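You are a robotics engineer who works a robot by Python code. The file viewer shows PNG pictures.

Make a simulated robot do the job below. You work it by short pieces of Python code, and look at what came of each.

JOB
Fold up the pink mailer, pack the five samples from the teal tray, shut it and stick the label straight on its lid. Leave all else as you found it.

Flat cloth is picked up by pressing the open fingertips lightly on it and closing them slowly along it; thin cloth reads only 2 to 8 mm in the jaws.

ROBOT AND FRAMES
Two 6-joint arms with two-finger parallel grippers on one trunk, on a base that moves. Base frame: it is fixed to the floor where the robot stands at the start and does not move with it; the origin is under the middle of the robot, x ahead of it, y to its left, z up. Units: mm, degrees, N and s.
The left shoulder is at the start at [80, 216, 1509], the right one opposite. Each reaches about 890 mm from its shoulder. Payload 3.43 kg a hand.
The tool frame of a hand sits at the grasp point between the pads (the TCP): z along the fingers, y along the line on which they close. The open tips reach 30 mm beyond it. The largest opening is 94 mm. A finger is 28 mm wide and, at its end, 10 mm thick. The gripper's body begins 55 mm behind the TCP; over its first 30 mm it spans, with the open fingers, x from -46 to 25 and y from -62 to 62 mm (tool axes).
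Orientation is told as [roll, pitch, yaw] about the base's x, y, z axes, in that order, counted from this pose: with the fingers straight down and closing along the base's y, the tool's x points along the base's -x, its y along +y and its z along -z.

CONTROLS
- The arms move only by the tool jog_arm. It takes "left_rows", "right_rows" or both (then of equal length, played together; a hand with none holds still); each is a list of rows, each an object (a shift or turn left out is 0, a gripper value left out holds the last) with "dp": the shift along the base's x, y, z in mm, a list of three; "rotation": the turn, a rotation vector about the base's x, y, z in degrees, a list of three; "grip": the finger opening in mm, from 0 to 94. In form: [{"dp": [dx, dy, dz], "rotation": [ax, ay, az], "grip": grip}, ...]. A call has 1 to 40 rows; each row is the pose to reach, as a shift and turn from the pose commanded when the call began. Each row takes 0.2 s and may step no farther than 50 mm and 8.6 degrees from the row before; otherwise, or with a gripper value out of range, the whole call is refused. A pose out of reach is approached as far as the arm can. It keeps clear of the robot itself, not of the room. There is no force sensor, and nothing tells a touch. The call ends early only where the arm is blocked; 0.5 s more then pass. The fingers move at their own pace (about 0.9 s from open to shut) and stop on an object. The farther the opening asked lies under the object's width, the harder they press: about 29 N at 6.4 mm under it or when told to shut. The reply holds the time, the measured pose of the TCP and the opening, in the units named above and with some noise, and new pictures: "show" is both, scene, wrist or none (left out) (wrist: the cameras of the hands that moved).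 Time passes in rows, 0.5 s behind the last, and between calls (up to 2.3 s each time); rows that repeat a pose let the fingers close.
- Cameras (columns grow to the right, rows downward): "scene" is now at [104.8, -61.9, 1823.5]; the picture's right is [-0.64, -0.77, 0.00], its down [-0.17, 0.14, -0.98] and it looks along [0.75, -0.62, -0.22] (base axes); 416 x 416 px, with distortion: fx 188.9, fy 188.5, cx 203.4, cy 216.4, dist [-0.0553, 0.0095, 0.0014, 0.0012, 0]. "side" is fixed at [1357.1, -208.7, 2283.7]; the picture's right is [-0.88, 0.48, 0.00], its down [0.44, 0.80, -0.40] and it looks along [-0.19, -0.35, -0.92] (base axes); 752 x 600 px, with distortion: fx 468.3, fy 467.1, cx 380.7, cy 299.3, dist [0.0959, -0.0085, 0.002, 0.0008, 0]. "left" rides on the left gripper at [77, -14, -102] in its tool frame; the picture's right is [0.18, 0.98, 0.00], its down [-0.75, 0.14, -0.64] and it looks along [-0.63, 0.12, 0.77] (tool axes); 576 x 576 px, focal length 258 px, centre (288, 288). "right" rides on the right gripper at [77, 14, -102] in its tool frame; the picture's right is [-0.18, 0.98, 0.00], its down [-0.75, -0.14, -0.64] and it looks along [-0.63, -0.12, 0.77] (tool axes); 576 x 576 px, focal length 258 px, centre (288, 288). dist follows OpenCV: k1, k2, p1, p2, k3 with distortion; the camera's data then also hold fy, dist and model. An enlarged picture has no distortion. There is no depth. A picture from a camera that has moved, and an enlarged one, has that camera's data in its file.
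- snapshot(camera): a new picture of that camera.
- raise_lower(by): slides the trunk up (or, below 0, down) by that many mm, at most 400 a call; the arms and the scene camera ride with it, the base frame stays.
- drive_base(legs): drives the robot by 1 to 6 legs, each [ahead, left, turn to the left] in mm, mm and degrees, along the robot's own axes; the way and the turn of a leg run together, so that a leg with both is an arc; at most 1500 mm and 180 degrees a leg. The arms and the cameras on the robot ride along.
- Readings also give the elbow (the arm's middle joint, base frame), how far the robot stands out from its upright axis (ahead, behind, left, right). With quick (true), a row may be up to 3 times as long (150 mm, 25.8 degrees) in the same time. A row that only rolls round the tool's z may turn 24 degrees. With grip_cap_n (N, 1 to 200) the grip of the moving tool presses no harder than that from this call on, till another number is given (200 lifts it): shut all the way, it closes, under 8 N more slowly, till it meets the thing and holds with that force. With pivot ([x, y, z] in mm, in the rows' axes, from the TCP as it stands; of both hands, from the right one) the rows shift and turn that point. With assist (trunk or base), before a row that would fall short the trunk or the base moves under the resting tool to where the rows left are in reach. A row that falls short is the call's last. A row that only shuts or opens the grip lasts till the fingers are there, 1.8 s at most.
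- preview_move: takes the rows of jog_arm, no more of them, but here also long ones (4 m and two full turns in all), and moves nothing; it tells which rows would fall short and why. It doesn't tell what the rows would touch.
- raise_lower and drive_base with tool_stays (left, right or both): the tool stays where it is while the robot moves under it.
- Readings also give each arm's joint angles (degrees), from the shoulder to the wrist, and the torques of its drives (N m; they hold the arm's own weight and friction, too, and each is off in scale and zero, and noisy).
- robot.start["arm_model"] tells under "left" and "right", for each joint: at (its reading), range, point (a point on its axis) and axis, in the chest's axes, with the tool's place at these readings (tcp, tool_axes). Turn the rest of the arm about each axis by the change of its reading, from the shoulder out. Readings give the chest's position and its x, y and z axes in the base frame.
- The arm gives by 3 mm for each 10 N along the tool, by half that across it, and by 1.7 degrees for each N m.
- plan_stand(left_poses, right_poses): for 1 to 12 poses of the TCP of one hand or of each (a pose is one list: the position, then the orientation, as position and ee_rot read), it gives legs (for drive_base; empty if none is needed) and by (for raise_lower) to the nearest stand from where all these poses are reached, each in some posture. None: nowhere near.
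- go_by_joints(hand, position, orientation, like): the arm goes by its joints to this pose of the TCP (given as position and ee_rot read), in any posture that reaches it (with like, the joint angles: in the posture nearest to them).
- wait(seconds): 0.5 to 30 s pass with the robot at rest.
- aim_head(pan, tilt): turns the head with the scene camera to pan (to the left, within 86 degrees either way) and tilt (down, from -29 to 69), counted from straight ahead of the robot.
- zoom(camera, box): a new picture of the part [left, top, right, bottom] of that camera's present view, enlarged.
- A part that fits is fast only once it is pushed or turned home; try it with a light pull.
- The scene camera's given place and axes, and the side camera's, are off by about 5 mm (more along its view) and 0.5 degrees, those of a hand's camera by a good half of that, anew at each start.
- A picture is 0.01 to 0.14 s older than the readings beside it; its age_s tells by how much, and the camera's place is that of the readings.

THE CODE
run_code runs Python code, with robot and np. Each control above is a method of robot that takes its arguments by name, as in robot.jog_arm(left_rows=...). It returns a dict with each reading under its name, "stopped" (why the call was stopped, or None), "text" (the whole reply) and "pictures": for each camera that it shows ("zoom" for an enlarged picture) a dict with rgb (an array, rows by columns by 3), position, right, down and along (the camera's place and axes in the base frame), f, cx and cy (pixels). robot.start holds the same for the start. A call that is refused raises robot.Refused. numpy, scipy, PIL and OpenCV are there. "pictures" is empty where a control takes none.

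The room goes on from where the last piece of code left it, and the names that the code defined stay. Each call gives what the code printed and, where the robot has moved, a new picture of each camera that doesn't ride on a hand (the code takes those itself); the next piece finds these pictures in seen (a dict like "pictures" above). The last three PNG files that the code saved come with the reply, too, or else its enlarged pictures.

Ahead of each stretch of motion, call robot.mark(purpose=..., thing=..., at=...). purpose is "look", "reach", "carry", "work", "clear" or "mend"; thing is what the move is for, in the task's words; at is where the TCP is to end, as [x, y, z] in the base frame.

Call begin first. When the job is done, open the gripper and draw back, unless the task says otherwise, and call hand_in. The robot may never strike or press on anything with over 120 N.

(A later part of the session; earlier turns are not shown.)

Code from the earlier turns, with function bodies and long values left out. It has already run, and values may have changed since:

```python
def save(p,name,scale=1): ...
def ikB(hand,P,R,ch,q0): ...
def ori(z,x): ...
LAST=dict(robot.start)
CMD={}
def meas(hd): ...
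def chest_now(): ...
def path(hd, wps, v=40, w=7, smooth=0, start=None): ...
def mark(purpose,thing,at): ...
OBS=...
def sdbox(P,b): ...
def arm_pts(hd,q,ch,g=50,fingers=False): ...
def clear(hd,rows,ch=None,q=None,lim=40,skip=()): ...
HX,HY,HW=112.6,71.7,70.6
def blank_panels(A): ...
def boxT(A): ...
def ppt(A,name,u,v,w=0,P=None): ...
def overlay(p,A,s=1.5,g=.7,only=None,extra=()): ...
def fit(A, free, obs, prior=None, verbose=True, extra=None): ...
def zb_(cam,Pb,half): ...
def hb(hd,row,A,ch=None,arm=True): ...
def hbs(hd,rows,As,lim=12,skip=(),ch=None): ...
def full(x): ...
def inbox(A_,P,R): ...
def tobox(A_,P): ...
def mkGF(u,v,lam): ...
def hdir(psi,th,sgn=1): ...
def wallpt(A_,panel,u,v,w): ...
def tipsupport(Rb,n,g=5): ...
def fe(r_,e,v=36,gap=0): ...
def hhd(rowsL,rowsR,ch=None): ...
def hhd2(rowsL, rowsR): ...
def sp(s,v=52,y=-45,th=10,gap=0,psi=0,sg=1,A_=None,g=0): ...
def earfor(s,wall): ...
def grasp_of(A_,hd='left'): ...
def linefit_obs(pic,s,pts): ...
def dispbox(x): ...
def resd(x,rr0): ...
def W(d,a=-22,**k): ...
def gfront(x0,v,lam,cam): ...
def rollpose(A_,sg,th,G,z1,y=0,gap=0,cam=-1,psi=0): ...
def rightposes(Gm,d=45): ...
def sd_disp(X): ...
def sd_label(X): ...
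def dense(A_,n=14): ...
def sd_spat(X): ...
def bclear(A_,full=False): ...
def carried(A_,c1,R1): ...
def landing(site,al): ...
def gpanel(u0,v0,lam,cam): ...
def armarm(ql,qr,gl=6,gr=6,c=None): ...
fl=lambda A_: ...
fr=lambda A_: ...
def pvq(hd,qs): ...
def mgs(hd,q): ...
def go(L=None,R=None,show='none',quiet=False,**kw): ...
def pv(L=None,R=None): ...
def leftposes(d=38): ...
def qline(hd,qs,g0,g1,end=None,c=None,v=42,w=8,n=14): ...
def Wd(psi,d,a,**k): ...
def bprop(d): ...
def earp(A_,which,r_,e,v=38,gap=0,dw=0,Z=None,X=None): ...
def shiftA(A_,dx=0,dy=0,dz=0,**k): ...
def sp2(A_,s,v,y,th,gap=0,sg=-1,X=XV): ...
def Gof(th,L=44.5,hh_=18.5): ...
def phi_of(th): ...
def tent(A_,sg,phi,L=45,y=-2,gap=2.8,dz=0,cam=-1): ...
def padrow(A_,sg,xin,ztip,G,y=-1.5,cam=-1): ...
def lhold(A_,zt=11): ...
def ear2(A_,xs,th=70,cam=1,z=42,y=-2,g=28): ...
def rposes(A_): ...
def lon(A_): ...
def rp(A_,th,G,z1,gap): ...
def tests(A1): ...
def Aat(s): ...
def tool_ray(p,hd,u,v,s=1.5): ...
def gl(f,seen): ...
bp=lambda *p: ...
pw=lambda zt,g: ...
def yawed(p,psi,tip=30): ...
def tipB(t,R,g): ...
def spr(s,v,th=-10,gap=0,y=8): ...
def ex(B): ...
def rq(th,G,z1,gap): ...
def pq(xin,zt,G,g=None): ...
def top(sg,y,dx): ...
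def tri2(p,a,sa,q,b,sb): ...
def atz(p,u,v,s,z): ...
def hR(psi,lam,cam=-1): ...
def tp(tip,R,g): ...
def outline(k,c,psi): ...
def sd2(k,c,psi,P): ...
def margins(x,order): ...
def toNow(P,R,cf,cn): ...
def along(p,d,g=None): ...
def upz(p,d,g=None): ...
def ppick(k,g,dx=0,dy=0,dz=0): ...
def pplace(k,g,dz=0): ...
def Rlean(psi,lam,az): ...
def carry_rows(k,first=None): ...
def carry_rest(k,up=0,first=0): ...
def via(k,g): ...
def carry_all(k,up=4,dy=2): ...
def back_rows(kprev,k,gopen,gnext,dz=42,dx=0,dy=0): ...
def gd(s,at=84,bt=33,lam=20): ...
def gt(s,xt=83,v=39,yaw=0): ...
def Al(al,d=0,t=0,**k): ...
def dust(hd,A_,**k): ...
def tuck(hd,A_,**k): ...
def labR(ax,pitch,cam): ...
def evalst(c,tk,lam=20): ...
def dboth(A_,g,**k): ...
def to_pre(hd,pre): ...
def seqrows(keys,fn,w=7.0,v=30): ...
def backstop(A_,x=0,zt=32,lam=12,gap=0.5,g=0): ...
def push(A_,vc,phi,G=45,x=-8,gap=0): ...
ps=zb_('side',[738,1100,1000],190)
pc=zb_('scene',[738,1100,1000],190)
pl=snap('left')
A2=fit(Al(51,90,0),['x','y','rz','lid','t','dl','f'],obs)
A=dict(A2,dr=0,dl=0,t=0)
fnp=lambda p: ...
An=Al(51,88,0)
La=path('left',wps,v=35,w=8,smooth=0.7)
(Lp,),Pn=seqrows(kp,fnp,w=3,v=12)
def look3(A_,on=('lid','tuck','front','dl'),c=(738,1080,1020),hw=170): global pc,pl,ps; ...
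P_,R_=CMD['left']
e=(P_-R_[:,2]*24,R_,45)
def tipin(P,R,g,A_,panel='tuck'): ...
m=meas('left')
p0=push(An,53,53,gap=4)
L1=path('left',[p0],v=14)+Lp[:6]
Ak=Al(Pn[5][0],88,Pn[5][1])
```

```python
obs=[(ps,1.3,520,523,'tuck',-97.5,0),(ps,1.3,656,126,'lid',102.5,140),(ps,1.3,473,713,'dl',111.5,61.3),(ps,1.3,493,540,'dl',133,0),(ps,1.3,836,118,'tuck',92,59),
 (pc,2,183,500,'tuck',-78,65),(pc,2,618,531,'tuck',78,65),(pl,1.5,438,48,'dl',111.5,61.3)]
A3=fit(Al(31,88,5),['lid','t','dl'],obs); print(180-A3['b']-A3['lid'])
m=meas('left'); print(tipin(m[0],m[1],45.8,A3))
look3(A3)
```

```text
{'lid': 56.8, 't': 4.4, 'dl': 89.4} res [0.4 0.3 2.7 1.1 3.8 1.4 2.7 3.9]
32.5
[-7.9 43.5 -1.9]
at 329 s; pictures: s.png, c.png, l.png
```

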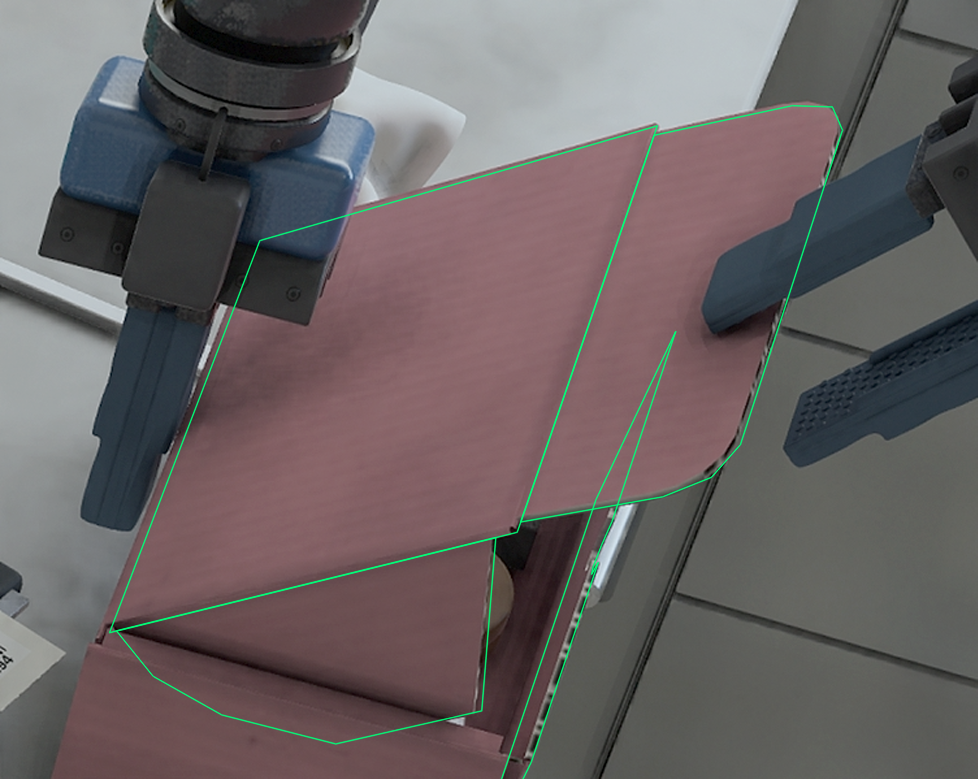

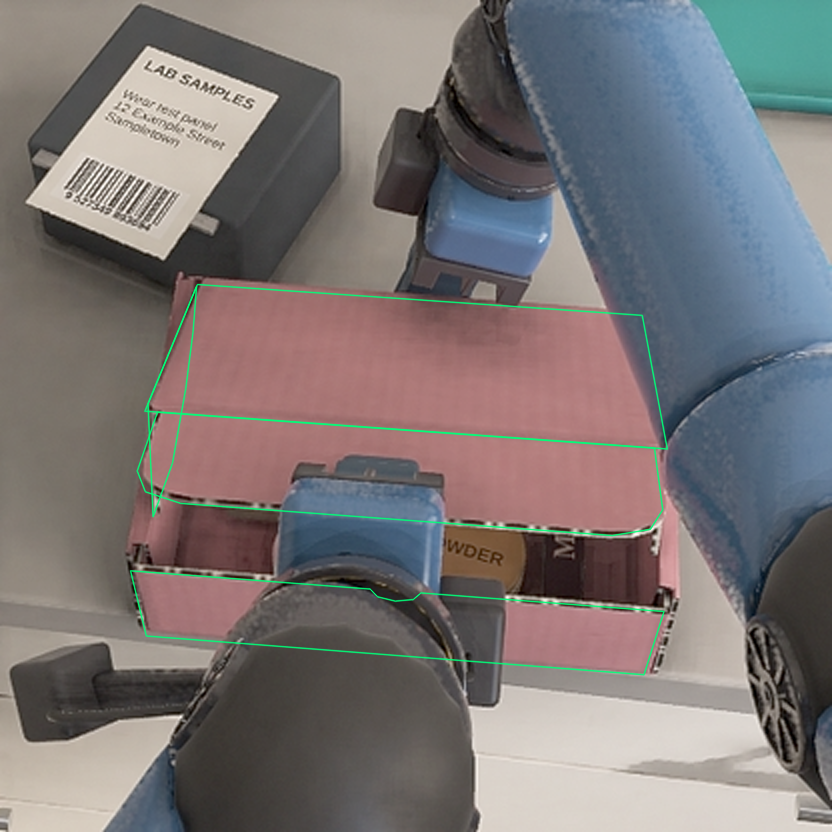

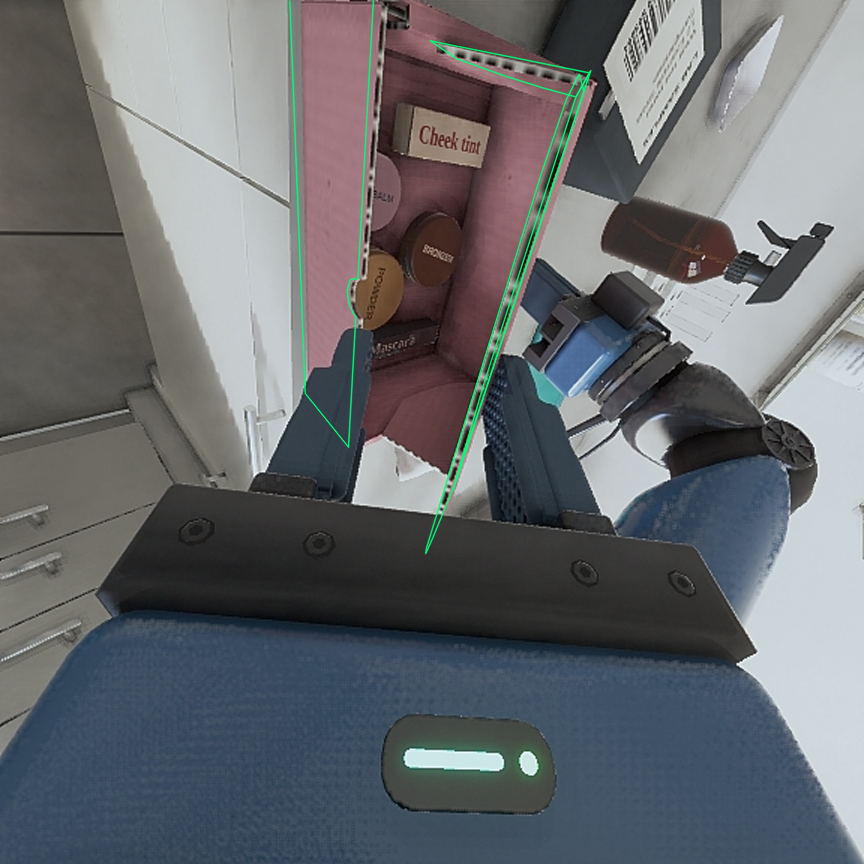

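```python
def pinch(A_,vc=44,x=-8,g=0):
    Tt=blank_panels(A_)['tuck'][0]; c=(Tt@[x,vc+30,0,1])[:3]
    return (*inbox(A_,c,ori(-Tt[:3,1],[-1,0,0])),g)
cc=chest_now(); qq=np.array(LAST['left_joint angles'])
for al,t in [(33,5),(40,25),(46,55),(47,75),(47,82),(47,88),(48,95),(48,100)]:
    A_=Al(al,88,t); r_=pinch(A_); qq,e=ikB('left',r_[0],r_[1],cc,qq)
    d=hb('left',(r_[0],r_[1],5),A_,arm=False); d={k:round(float(v),1) for k,v in d.items() if v<25 and k[0]!='tuck'}
    Aa,rad,nm=arm_pts('left',qq,cc,5); ob={k:int((sdbox(Aa,b)-rad).min()) for k,b in OBS.items() if (sdbox(Aa,b)-rad).min()<60}
    print(al,t,r_[0].round(),qq.round(),round(e,1),d,ob)
print(OBS.keys())
```

```text
33 5 [ 735.  990. 1083.] [-45. -11.   0. 125. -42. -67. -47.] 0.0 {} {}
40 25 [ 735.  994. 1081.] [-47. -14.   0. 120. -58. -55. -32.] 0.0 {} {}
46 55 [ 734. 1002. 1061.] [ -46.  -14.    0.  100. -106.  -47.   13.] 0.0 {} {}
47 75 [ 734. 1012. 1039.] [ -42.   -6.    0.   77. -139.  -61.   45.] 0.0 {} {}
47 82 [ 734. 1017. 1032.] [ -40.   -1.    0.   66. -147.  -70.   53.] 0.0 {('front', 'body'): 20.4} {'bench': 54}
47 88 [ 733. 1021. 1025.] [ -37.    4.    0.   55. -153.  -80.   59.] 0.0 {('front', 'body'): 7.8, ('front', 'fing'): 21.2} {'bench': 40}
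48 95 [ 733. 1029. 1022.] [ -35.   11.    0.   41. -157.  -91.   64.] 0.0 {('base', 'body'): 19.5, ('front', 'body'): -7.5, ('front', 'fing'): 9.5} {'bench': 24}
48 100 [ 733. 1034. 1017.] [ -33.   24.    0.   14. -160. -107.   69.] 0.7 {('base', 'body'): 5.4, ('front', 'body'): -2.7, ('front', 'fing'): -0.1} {'bench': 10}
dict_keys(['bench', 'sidetable', 'bits', 'homog', 'hcard', 'pan', 'jar1', 'jar2', 'jar3', 'beaker', 'tubes', 'wipes', 'stirrer', 'card', 'scale', 'disp', 'spray', 'tray', 'rack', 'pan2', 'winbench', 'backwall', 'leftwall', 'shelves', 'sink', 'tissue', 'spat'])
at 329 s; pictures: none, as the robot has not moved
```

```python
La=[push(Al(32.5+s*1.5,88,4.4),44,46.8+(29.6-46.8)*s,G=45+(8-45)*s) for s in (0.33,0.67)]
pk=pinch(Al(34,88,4.4),g=7); La+=[pk,(pk[0],pk[1],0)]
kq=[(34,4.4),(40,25),(46,55),(48,75),(48,88)]
(Lf,),Pq=seqrows(kq,lambda p:[pinch(Al(p[0],88,p[1]))],w=6,v=15)
print(len(Lf)); hbs('left',Lf,[Al(p[0],88,p[1]) for p in Pq],lim=25,skip=[('tuck','fing')]); clear('left',La+Lf,lim=60); hhd2(Lf,[(*CMD['right'],0)])
print([tipin(*r,Al(32.5+s*1.5,88,4.4)).tolist() for r,s in zip(La,(.33,.67,1,1))])
ok=pv(L=La+Lf)
if ok:
    mark('reach','tuck flap of the mailer lid',pk[0]); r=go(L=La)
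    look3(Al(34,88,4.4))
```

```text
12
   left to blank {('front', 'body'): (8.1, 11), ('front', 'fing'): (23.3, 11)}
left n 16 ikerr 0.0 jump 12 min [ -47.  -15.    0.   57. -152.  -81.  -55.] max [-38.   3.   0. 127. -30. -46.  58.] end [ -38.    3.    0.   57. -152.  -78.   58.]
  clearances {'bench': (44, 'hand', 15)}
   L-R {}
[[-8.0, 44.0, -1.3], [-8.0, 44.0, -1.3], [-8.0, 44.0, -3.5], [-8.0, 44.0, -0.0]]
  preview: every row is in reach
t 330.1 chest [ 781.9  538.3 1444.2] head 3.14
left P [ 735.3  992.1 1088.7] err [ 0.7 -0.3  2.3] rerr [-0.1 -0.1 -0.3] z [-0.03, 0.87, -0.5] x [-1.0, -0.04, -0.0] gap 1.6 q [-44.0, -10.0, 0.0, 126.0, -39.0, -70.0, -49.0] tq [0.04, 3.61, -0.02, 7.0, -0.39, 0.46, 0.02]
right P [ 741.2 1192.   965. ] err [-0.1  0.9 -0.1] rerr [-0.1 -0.   0. ] z [-0.24, -0.01, -0.97] x [0.97, 0.03, -0.24] gap 0.0 q [-17.0, 45.0, 0.0, 42.0, 14.0, -83.0, -73.0] tq [0.25, 23.94, 0.62, 9.78, 0.29, 0.18, 0.06]
at 330 s; pictures: scene, side, s.png, c.png, l.png
```

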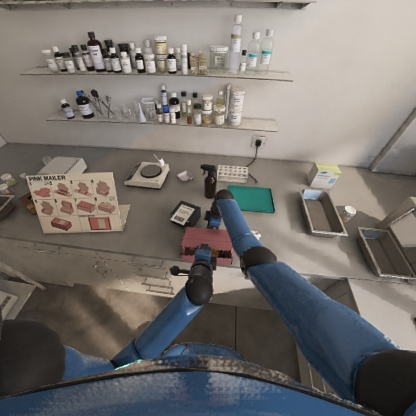

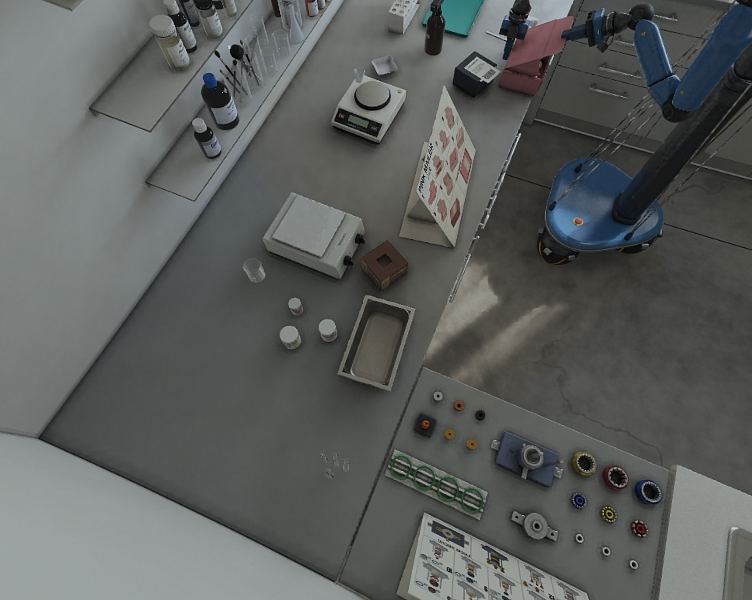

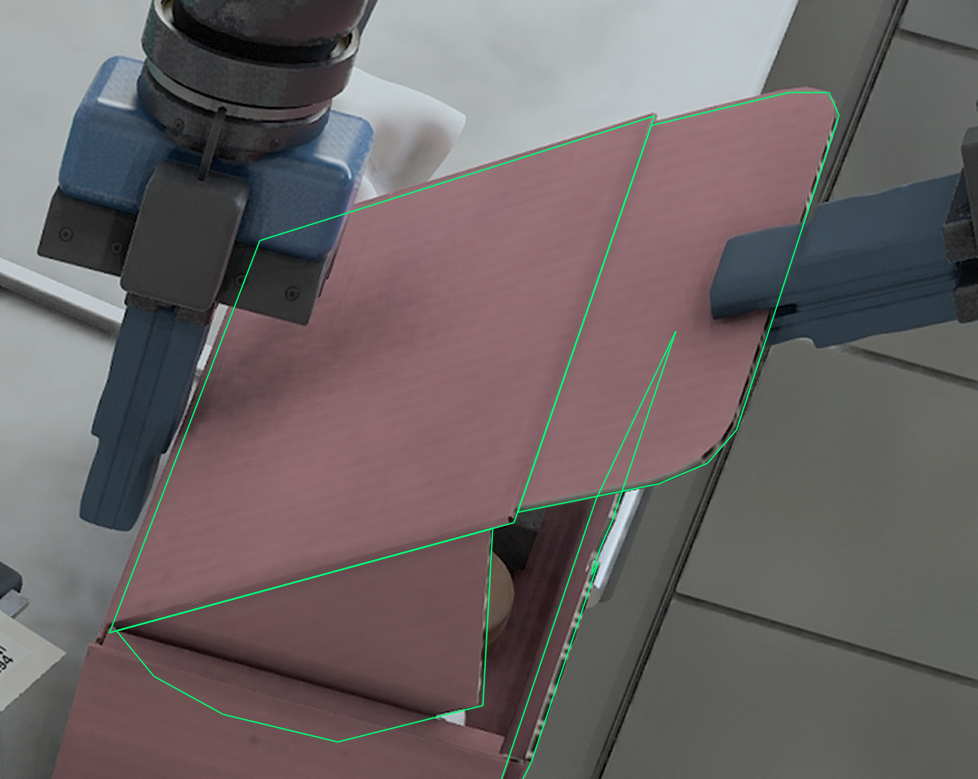

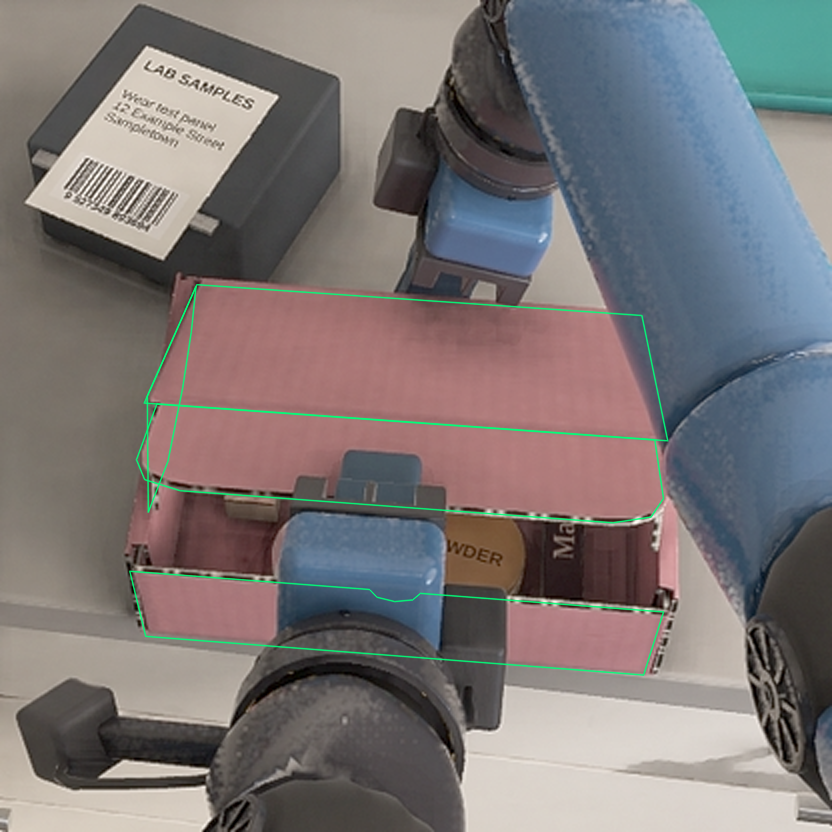

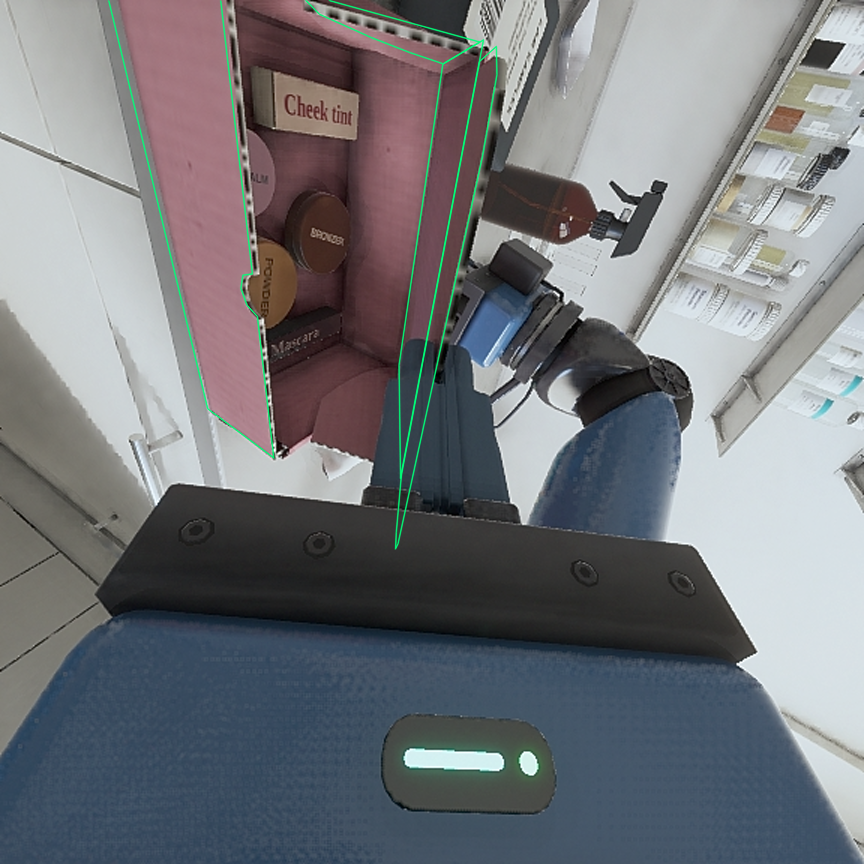

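```python
mark('work','tuck flap of the mailer lid',Lf[-1][0]); r=go(L=Lf)
look3(Al(48,88,88))
```

```text
t 333.5 chest [ 782.1  538.7 1444.2] head 3.15
left P [ 732.7 1022.5 1028.3] err [-0.6  0.1  0.2] rerr [-0.3  0.2 -0.2] z [-0.03, 0.77, 0.64] x [-1.0, -0.04, 0.0] gap 1.6 q [-37.0, 2.0, 0.0, 59.0, -152.0, -76.0, 58.0] tq [1.25, 6.54, 0.12, 6.78, -0.18, -1.14, -0.01]
right P [ 741.1 1192.3  965. ] err [-0.2  1.2 -0.1] rerr [-0.1 -0.   0. ] z [-0.24, -0.01, -0.97] x [0.97, 0.03, -0.24] gap 0.0 q [-17.0, 45.0, 0.0, 42.0, 14.0, -83.0, -73.0] tq [0.49, 22.73, 0.58, 9.62, 0.2, -0.11, 0.07]
at 333 s; pictures: scene, side, s.png, c.png, l.png
```

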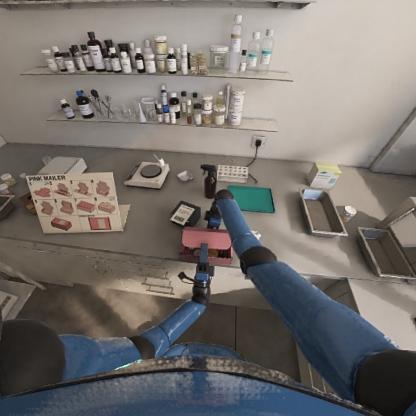

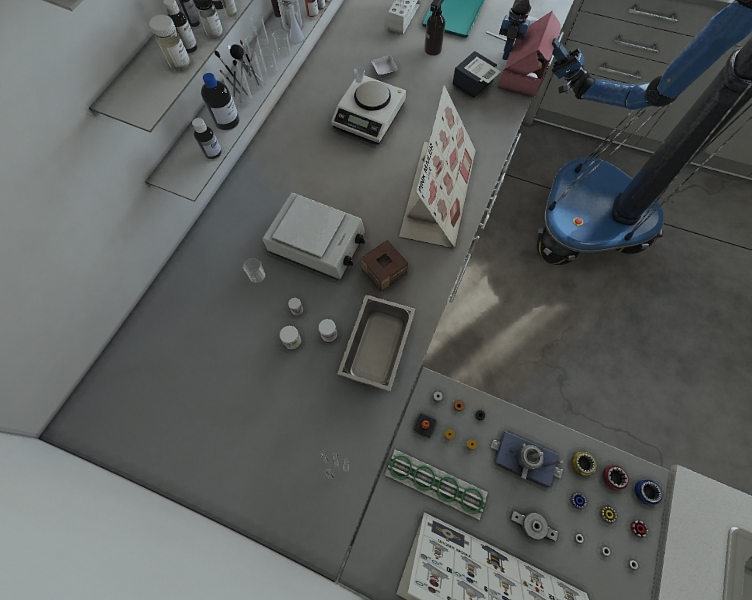

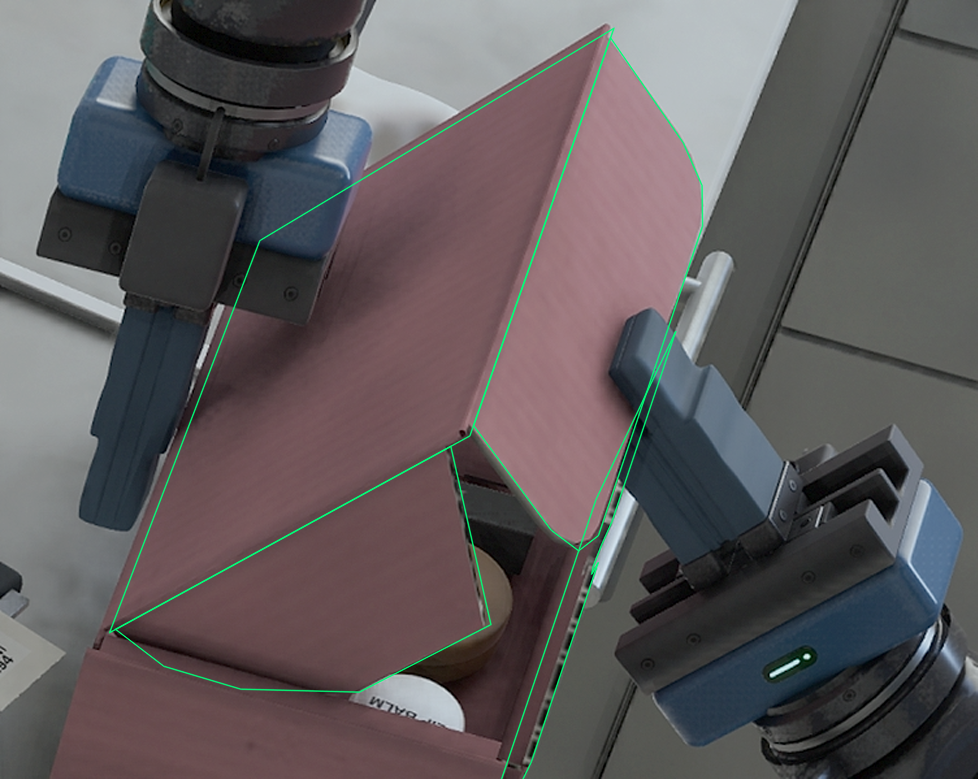

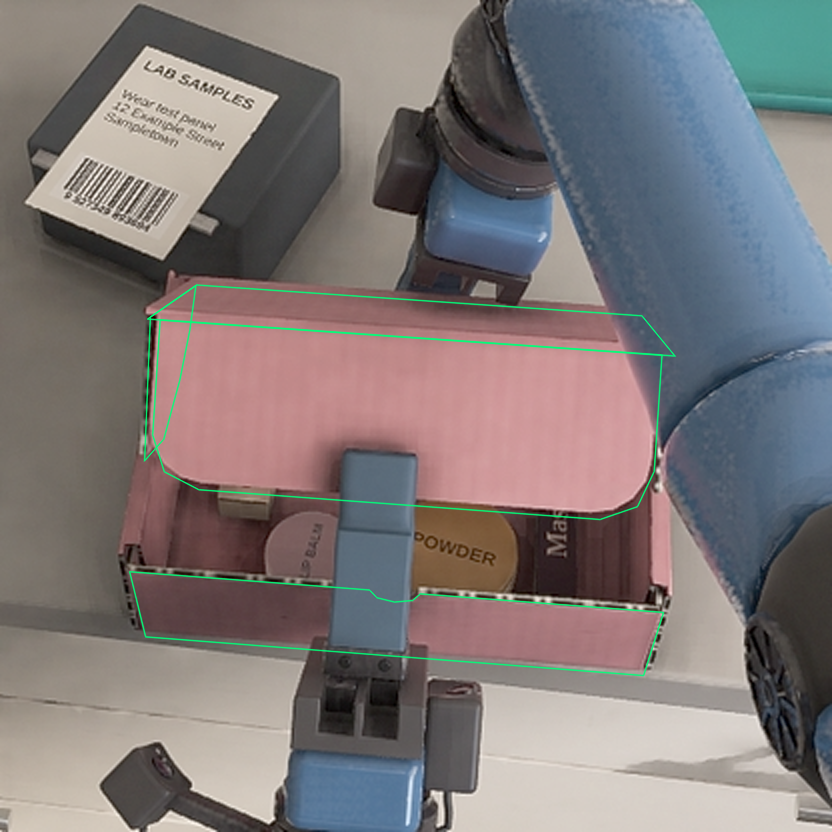

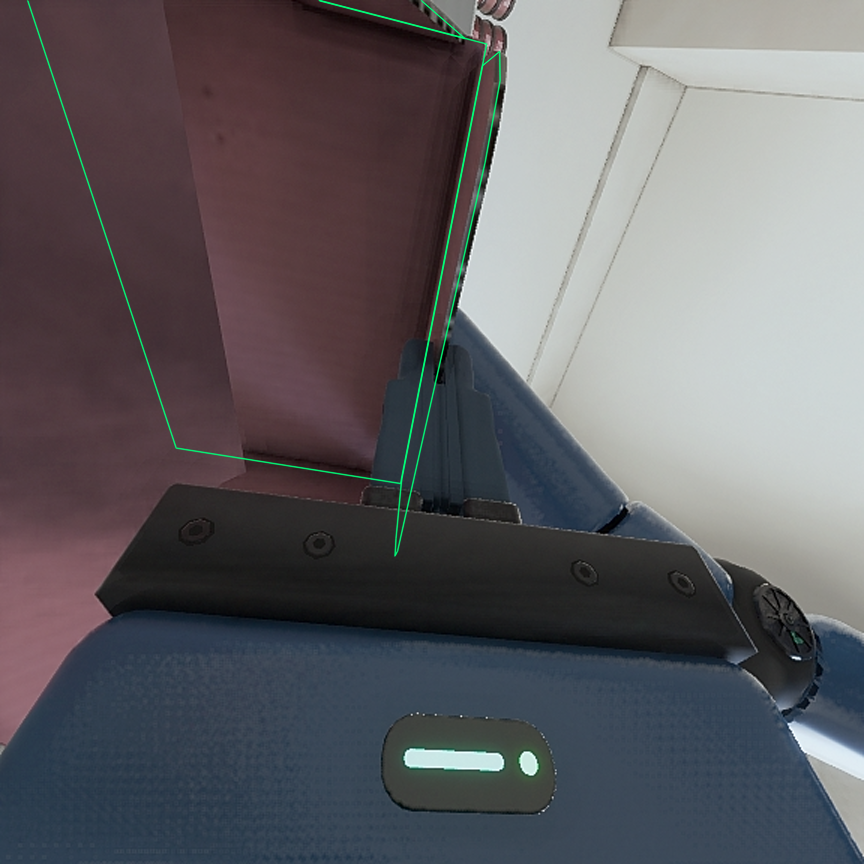

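```python
obs=[(ps,1.3,469,428,'tuck',-97.5,0),(ps,1.3,607,25,'lid',102.5,140),(ps,1.3,484,621,'dl',111.5,61.3),
 (pc,2,198,483,'tuck',-78,65),(pc,2,598,511,'tuck',78,65),(pc,2,417,593,'front',-10.5,HW),(pc,2,657,606,'front',-110,HW),(pc,2,127,567,'front',110,HW)]
A3=fit(Al(48,88,88),['x','y','rz','lid','t'],obs); print(180-A3['b']-A3['lid'])
m=meas('left'); print(tipin(m[0],m[1],2.5,A3))
def push2(A_,vt,phi,G=45,x=-5,gap=0):
    f=np.radians(phi); z=np.array([0,np.cos(f),-np.sin(f)]); up=np.array([0,np.sin(f),np.cos(f)])
    Tt=blank_panels(A_)['tuck'][0]; n=-Tt[:3,2]; c=(Tt@[x,vt,0,1])[:3]+n*(1.25+gap)
    a=np.linspace(0,np.pi/2,13); prof=np.array([(0,0)]+[(-3+3*np.cos(k),7+3*np.sin(k)) for k in a])
    d=(prof[:,:1]*z+prof[:,1:]*up); tip=c+n*max(0,(d@-n).max())
    return (*inbox(A_,tip-up*G/2-z*30,ori(z,[-1,0,0])),G)
Asave=dict(A); A=dict(A,x=A3['x'],y=A3['y'],rz=A3['rz'])
kt=[(48,86,44,-37,11),(45,96,44,-25,24),(41,101,44,-5,32),(36,104,44,15,40),(31,107,44,30,45),(26,109,43,36,45),(20,106,42,38,45),(16,102,41,40,45)]
fnt=lambda p:[push2(Al(p[0],88,p[1]),*p[2:])]
(Lt,),Pt=seqrows(kt,fnt,w=6.5,v=10)
Lt=[(*CMD['left'],11)]+Lt
print(len(Lt),Lt[1][0]-Lt[0][0])
for r_,p in zip(Lt[1:],Pt):
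    A_=Al(p[0],88,p[1]); d=hb('left',r_,A_,arm=False); e_=ppt(A_,'tuck',0,65); eb=np.linalg.inv(boxT(A_))@np.r_[e_,1]
    T=np.linalg.inv(boxT(A_)@blank_panels(A_)['tuck'][0]); up=r_[1][:,1]*np.sign(r_[1][2,1]); 
    print(p.round(),'edge',eb[1:3].round(1),'edge to lower pad %.1f'%((e_-r_[0])@up+r_[2]/2),{k:round(float(v),1) for k,v in d.items() if v<14 and k[0]!='tuck'})
clear('left',Lt)
```

```text
{'x': 736.5, 'y': 1103.6, 'rz': 2.6, 'lid': 41.0, 't': 90.9} res [1.2 0.6 1.1 0.4 0.7 1.3 1.5 0.5]
48.3
[-7.3 45.4 -4.1]
15 [ 1.8  2.1 -8. ]
[ 46.  91.  44. -31.  18.] edge [-71.8 126.4] edge to lower pad 11.4 {}
[ 45.  96.  44. -25.  24.] edge [-69.  118.9] edge to lower pad 13.7 {('front', 'fing'): 12.0}
[ 44.  98.  44. -19.  27.] edge [-68.7 114.8] edge to lower pad 13.4 {('front', 'fing'): 11.0}
[ 42.  99.  44. -12.  29.] edge [-68.1 110.9] edge to lower pad 13.5 {('front', 'fing'): 9.3}
[ 41. 101.  44.  -6.  31.] edge [-67.5 107. ] edge to lower pad 13.9 {('front', 'fing'): 6.8}
[ 40. 102.  44.  -0.  34.] edge [-67.3 102.8] edge to lower pad 14.8 {('front', 'fing'): 2.8}
[ 38. 103.  44.   6.  36.] edge [-67.2  98.7] edge to lower pad 16.2 {('front', 'fing'): 2.0}
[ 37. 104.  44.  12.  39.] edge [-66.9  94.5] edge to lower pad 18.0 {('front', 'fing'): -2.0}
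[ 35. 105.  44.  18.  41.] edge [-66.5  89.7] edge to lower pad 20.1 {('front', 'fing'): -3.6}
[ 33. 106.  44.  24.  43.] edge [-65.7  84.4] edge to lower pad 22.6 {('front', 'fing'): 3.3}
[ 31. 107.  44.  31.  45.] edge [-64.8  78.5] edge to lower pad 25.9 {('front', 'fing'): 10.5}
[ 25. 109.  43.  36.  45.] edge [-63.2  66.3] edge to lower pad 28.3 {}
[ 21. 106.  42.  38.  45.] edge [-65.   55.7] edge to lower pad 29.0 {('front', 'fing'): 11.3}
[ 16. 102.  41.  40.  45.] edge [-68.3  44.3] edge to lower pad 29.1 {('front', 'fing'): 0.8}
left n 15 ikerr 0.0 jump 12 min [ -45.  -13.    0.   58. -152.  -77.  -44.] max [-38.   3.   0. 112. -34. -45.  58.] end [-41. -10.   0. 111. -34. -63. -44.]
  clearances {}
at 333 s; pictures: none, as the robot has not moved
```

```python
kt=[(48,88,45,-37,11),(48,96,45,-25,22),(47,102,45,-5,27),(45,105,45,15,29),(40,107,45,33,32),(33,107,44,41,38),(25,107,43,42,45),(20,105,42,42,50),(15,101,41,42,54)]
(Lt,),Pt=seqrows(kt,fnt,w=6.5,v=11)
Lt=[(*CMD['left'],11)]+Lt
print(len(Lt),Lt[1][0]-Lt[0][0])
for r_,p in zip(Lt[1:],Pt):
    A_=Al(p[0],88,p[1]); d=hb('left',r_,A_,arm=False); e_=ppt(A_,'tuck',0,65); eb=np.linalg.inv(boxT(A_))@np.r_[e_,1]
    up=r_[1][:,1]*np.sign(r_[1][2,1]); 
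    print(p.round(),'edge',eb[1:3].round(1),'edge to lower pad %.1f'%((e_-r_[0])@up+r_[2]/2),{k:round(float(v),1) for k,v in d.items() if v<14 and k[0]!='tuck'})
clear('left',Lt); hhd2(Lt,[(*CMD['right'],0)]); pv(L=Lt)
```

```text
18 [ 1.7  3.6 -5.4]
[ 48.  92.  45. -31.  17.] edge [-69.5 129.3] edge to lower pad 10.9 {}
[ 48.  96.  45. -24.  22.] edge [-66.2 126.1] edge to lower pad 12.9 {}
[ 48.  98.  45. -18.  24.] edge [-64.9 124. ] edge to lower pad 12.0 {}
[ 47. 100.  45. -12.  25.] edge [-63.5 121.9] edge to lower pad 11.3 {}
[ 47. 102.  45.  -6.  27.] edge [-62.1 119.9] edge to lower pad 10.9 {}
[ 46. 103.  45.   1.  28.] edge [-61.6 117.9] edge to lower pad 10.1 {}
[ 46. 104.  45.   7.  28.] edge [-61.2 115.9] edge to lower pad 9.6 {}
[ 45. 105.  45.  13.  29.] edge [-60.8 113.9] edge to lower pad 9.3 {}
[ 44. 105.  45.  19.  30.] edge [-61.1 110.2] edge to lower pad 9.8 {}
[ 42. 106.  45.  26.  31.] edge [-61.5 105.9] edge to lower pad 10.8 {}
[ 40. 107.  45.  32.  32.] edge [-61.8 101.5] edge to lower pad 12.4 {}
[ 36. 107.  44.  38.  36.] edge [-63.7  90.8] edge to lower pad 17.4 {('front', 'fing'): 11.1}
[ 31. 107.  44.  41.  40.] edge [-64.9  79.8] edge to lower pad 23.0 {}
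[ 27. 107.  43.  42.  43.] edge [-65.2  70.2] edge to lower pad 27.5 {}
[ 23. 106.  43.  42.  47.] edge [-65.7  60.9] edge to lower pad 32.0 {}
[ 19. 104.  42.  42.  51.] edge [-66.9  51.6] edge to lower pad 36.0 {('front', 'fing'): 7.3}
[ 15. 101.  41.  42.  54.] edge [-68.9  42. ] edge to lower pad 38.9 {('front', 'fing'): -1.3}
left n 18 ikerr 0.0 jump 13 min [ -44.  -12.    0.   58. -152.  -77.  -50.] max [-38.   3.   0. 116. -31. -44.  58.] end [-41. -10.   0. 111. -32. -65. -45.]
  clearances {}
   L-R {}
  preview: every row is in reach
at 333 s; pictures: scene, side
```

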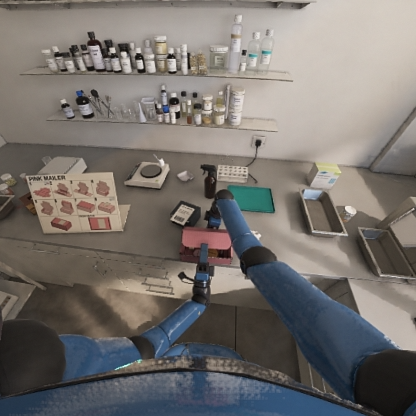

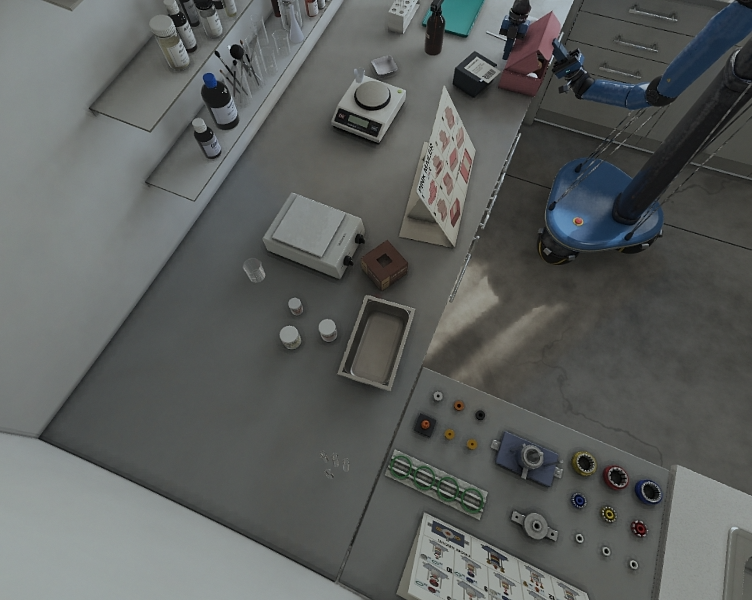

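```python
mark('work','tuck flap of the mailer lid',Lt[13][0]); r=go(L=Lt[:14])
look3(Al(Pt[12][0],88,Pt[12][1]))
```

```text
Traceback (most recent call last):
  File "code261", line 1, in <module>
    mark('work','tuck flap of the mailer lid',Lt[13][0]); r=go(L=Lt[:14])
                                                            ~~^^^^^^^^^^^
  File "code131", line 3, in go
    r=_go(L=L,R=R,show=show,quiet=quiet,**kw)
  File "code15", line 57, in go
    r=upd(robot.jog_arm(**a,show=show if i+m>=n else 'none',**kw))
          ~~~~~~~~~~~~~^^^^^^^^^^^^^^^^^^^^^^^^^^^^^^^^^^^^^^^^^^
Refused: row 2 steps farther than a row can; nothing moved
at 333 s; pictures: scene, side
```

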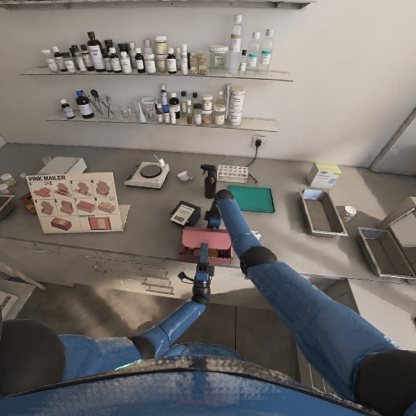

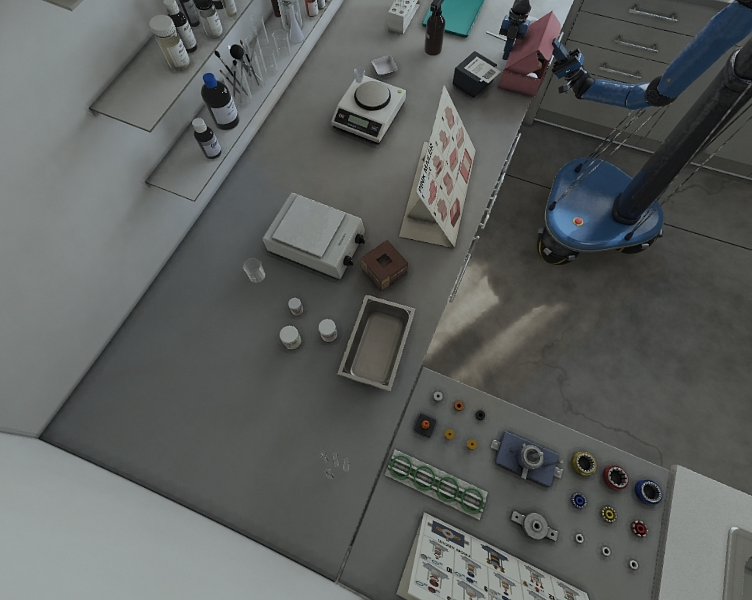

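```python
Lt2=[Lt[0],fnt((48,89,45,-36,13))[0]]+Lt[1:14]
mark('work','tuck flap of the mailer lid',Lt[13][0]); r=go(L=Lt2)
look3(Al(Pt[12][0],88,Pt[12][1]))
```

```text
t 337.5 chest [ 782.4  536.7 1444.7] head 3.15
left P [ 736.7 1000.9 1011.2] err [ 0.6 -2.6  3.7] rerr [ 0.1 -0.2 -0.4] z [-0.03, 0.75, -0.66] x [-1.0, -0.04, -0.0] gap 40.2 q [-40.0, -8.0, 0.0, 116.0, -30.0, -69.0, -51.0] tq [0.12, 4.78, 0.43, 6.78, -0.17, 0.67, 0.02]
right P [ 741.1 1191.9  965.4] err [-0.2  0.8  0.3] rerr [ 0.1  0.1 -0. ] z [-0.24, -0.01, -0.97] x [0.97, 0.03, -0.24] gap 0.0 q [-17.0, 45.0, 0.0, 42.0, 14.0, -83.0, -73.0] tq [-0.35, 22.87, 0.63, 9.05, 0.49, -0.35, 0.1]
at 338 s; pictures: scene, side, s.png, c.png, l.png
```

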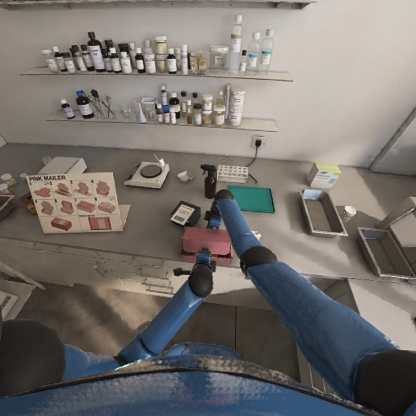

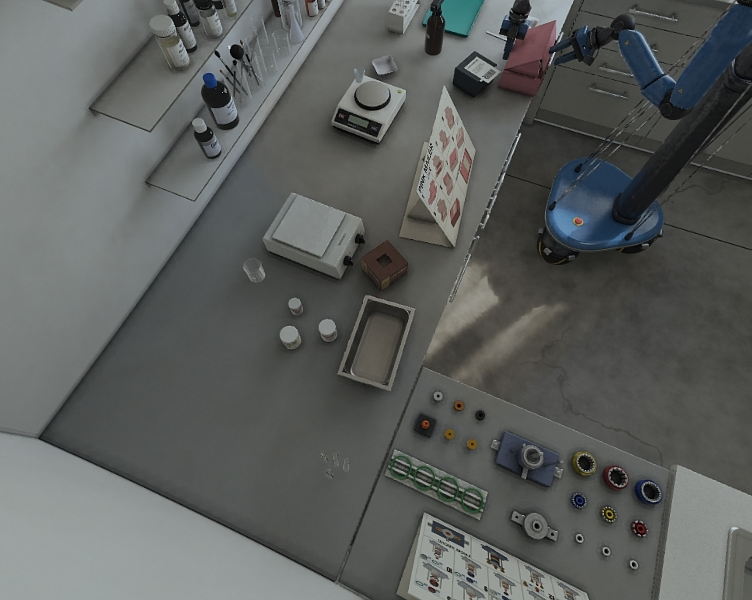

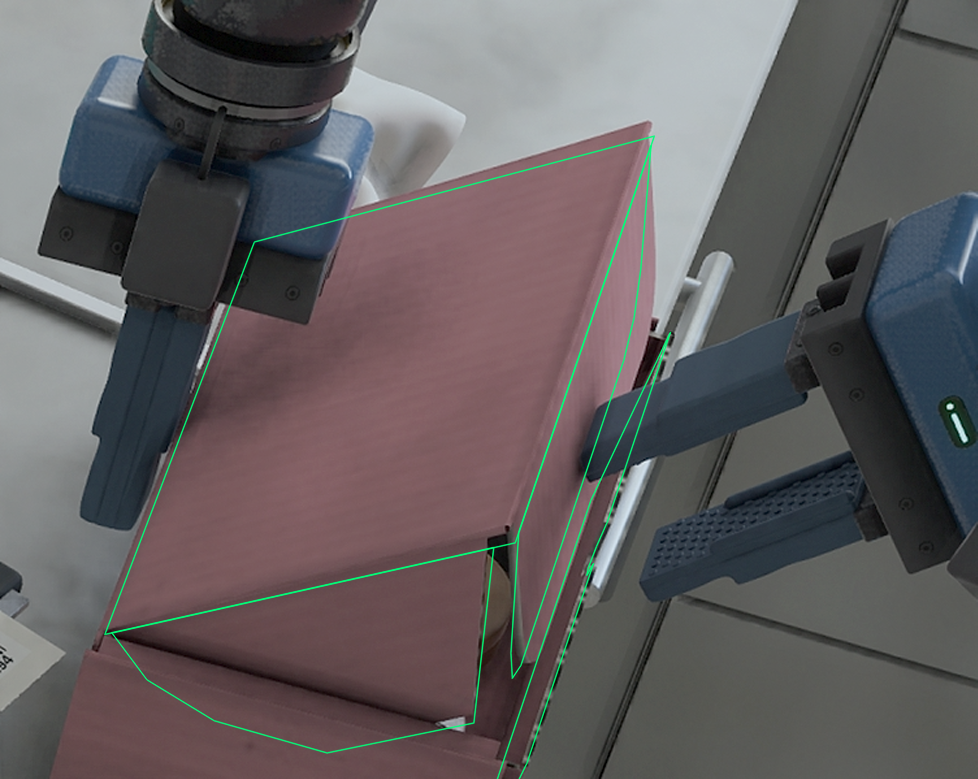

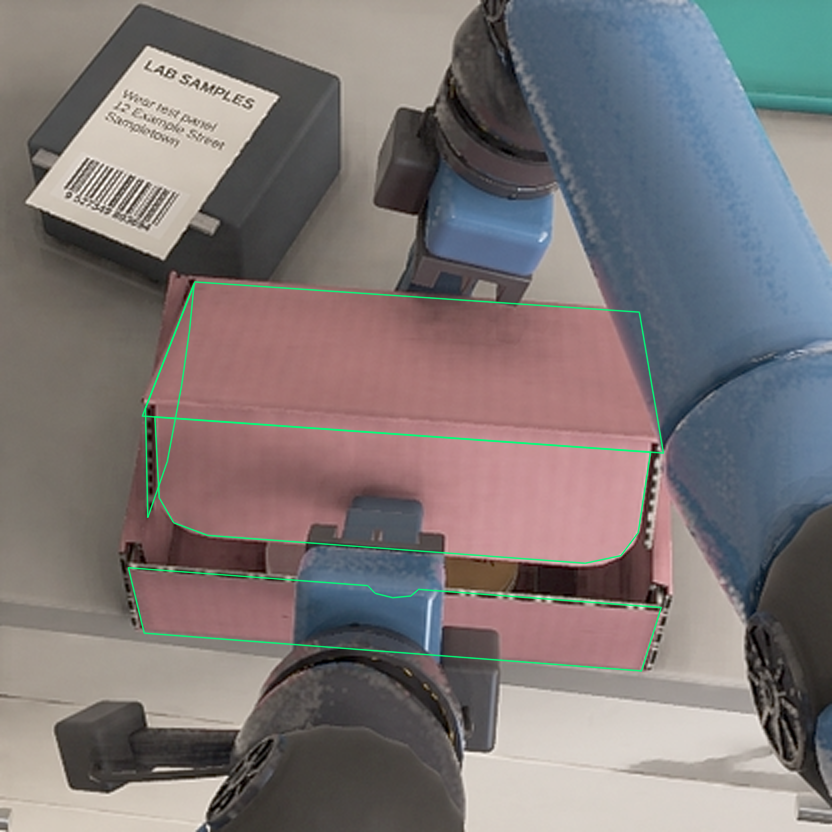

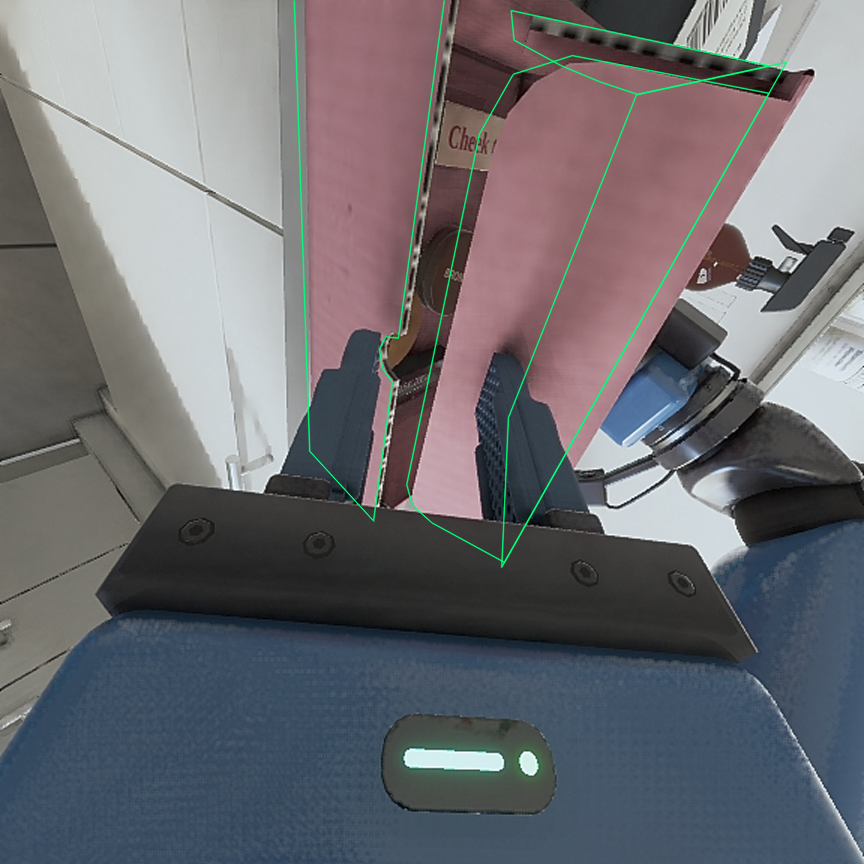

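```python
obs=[(ps,1.3,512,531,'tuck',-97.5,0),(ps,1.3,651,123,'lid',102.5,140),(pl,1.5,532,30,'dl',111.5,61.3),(pl,1.5,505,130,'tuck',-78,65),(pl,1.5,787,100,'tuck',-97.5,0),(pl,1.5,402,336,'front',10.5,HW),(pl,1.5,398,380,'front',-10.5,HW),
 (pc,2,208,537,'tuck',-78,65),(pc,2,592,563,'tuck',78,65),(pc,2,657,607,'front',-110,HW),(pc,2,128,568,'front',110,HW)]
A3=fit(Al(34,88,104),['x','y','rz','lid','t','f'],obs); al=180-A3['b']-A3['lid']; print(al)
eb=np.linalg.inv(boxT(A3))@np.r_[ppt(A3,'tuck',0,65),1]; fw=np.linalg.inv(boxT(A3))@np.r_[ppt(A3,'front',30,HW),1]; print(eb,fw)
m=meas('left'); print(tipin(m[0],m[1],40,A3),tipin(*CMD['left'],40,A3))
save(overlay(pl,A3,1.5,0.8,only=['tuck','front']),'l.png')
```

```text
{'x': 736.7, 'y': 1104.4, 'rz': 2.4, 'lid': 56.3, 't': 102.9, 'f': 85.7} res [3.7 0.6 3.6 4.4 0.4 0.8 1.8 1.6 2.4 1.6 1.7]
33.0
[  0.  -68.9  85.8   1. ] [-30.  -77.   70.4   1. ]
[-4.2 46.  -5.6] [-5.  48.7 -1.8]
at 338 s; pictures: l.png
```

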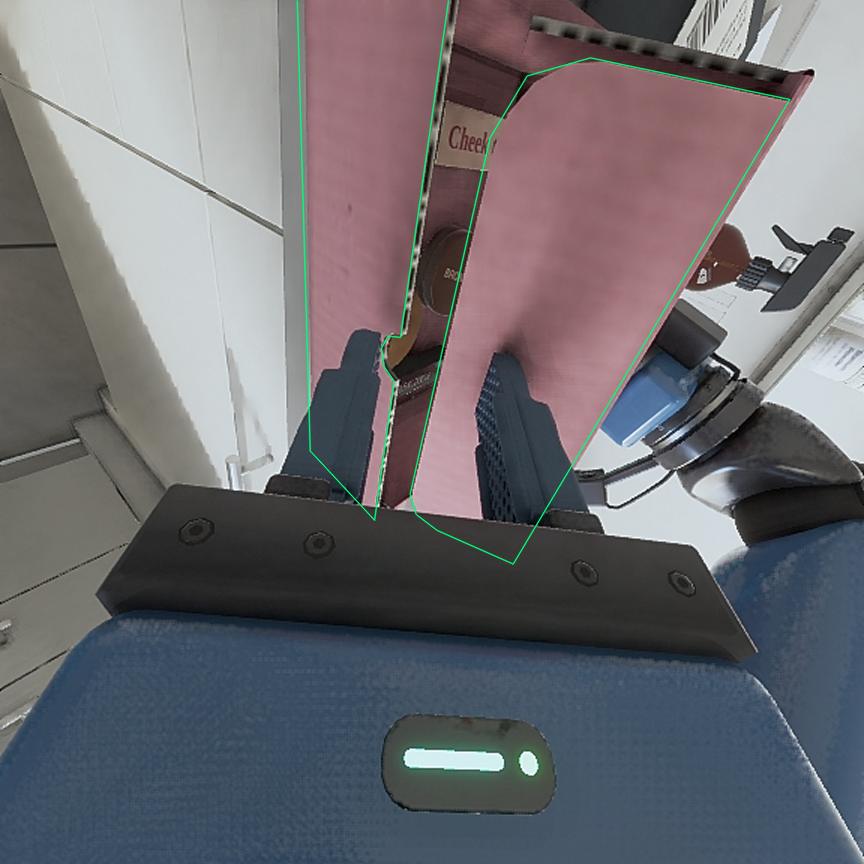

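```python
pz=zb_('scene',[738,1100,1000],190)
for nm,(u,v,d) in {'balm':(351,572,95),'powder':(495,555,130)}.items():
    for hh in (18,24,30):
        far=atz(pz,u,v,2.2,903+hh); l=atz(pz,u-d/2,v+45,2.2,903+hh); r_=atz(pz,u+d/2,v+45,2.2,903+hh)
        D=np.linalg.norm(l-r_); print(nm,hh,'dia %.0f'%D,'front y %.1f'%(tobox(A2,far)[1]-D) if 'tobox' in globals() else '')
A=dict(A,x=736.7,y=1104.4,rz=2.4,f=85.5)
Ld_=[fnt(p)[0] for p in [(28,107,44,41.5,42),(24.5,106.5,43.5,42,45),(21,105.5,43,42,49),(17.5,103,42,42,52)]]
print([ (r[0]-CMD['left'][0]).round(1).tolist() for r in Ld_])
hbs('left',Ld_,Al(19,88,103),lim=15,skip=[('tuck','fing')])
```

```text
balm 18 dia 42 front y -57.3
balm 24 dia 42 front y -60.4
balm 30 dia 41 front y -63.6
powder 18 dia 58 front y -58.9
powder 24 dia 57 front y -62.0
powder 30 dia 57 front y -65.2
[[-0.0, -1.9, -8.2], [0.1, -4.8, -16.7], [0.2, -7.9, -26.0], [0.3, -11.0, -34.4]]
   left to blank {('lid', 'fing'): (8.1, 0), ('front', 'fing'): (3.3, 3)}
at 338 s; pictures: 840_zoom.png
```

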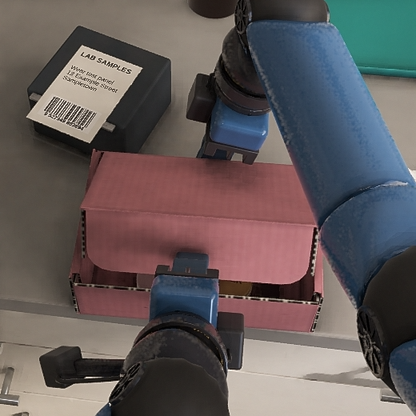

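```python
Ld_=[(r[0]+[0,b_,0],r[1],r[2]) for r,b_ in zip(Ld_,(1.5,1.5,0.5,0))]
mark('work','tuck flap of the mailer lid',Ld_[-1][0]); r=go(L=Ld_)
look3(Al(19.5,88,100),c=(738,1080,980),hw=150)
```

```text
t 338.7 chest [ 782.3  536.9 1444.7] head 3.14
left P [737.7 990.2 974.9] err [ 1.4 -2.3  1.8] rerr [ 0.4 -0.6 -0.1] z [-0.02, 0.75, -0.66] x [-1.0, -0.04, -0.01] gap 52.0 q [-41.0, -10.0, 0.0, 112.0, -32.0, -65.0, -46.0] tq [0.51, 4.85, 0.58, 6.55, -0.18, 0.7, -0.1]
right P [ 741.  1192.   965.4] err [-0.2  0.9  0.3] rerr [ 0.1  0.1 -0. ] z [-0.24, -0.01, -0.97] x [0.97, 0.03, -0.24] gap 0.0 q [-17.0, 45.0, 0.0, 42.0, 14.0, -83.0, -73.0] tq [-0.4, 23.03, 0.48, 8.91, 0.48, -0.37, 0.07]
at 339 s; pictures: scene, side, s.png, c.png, l.png
```

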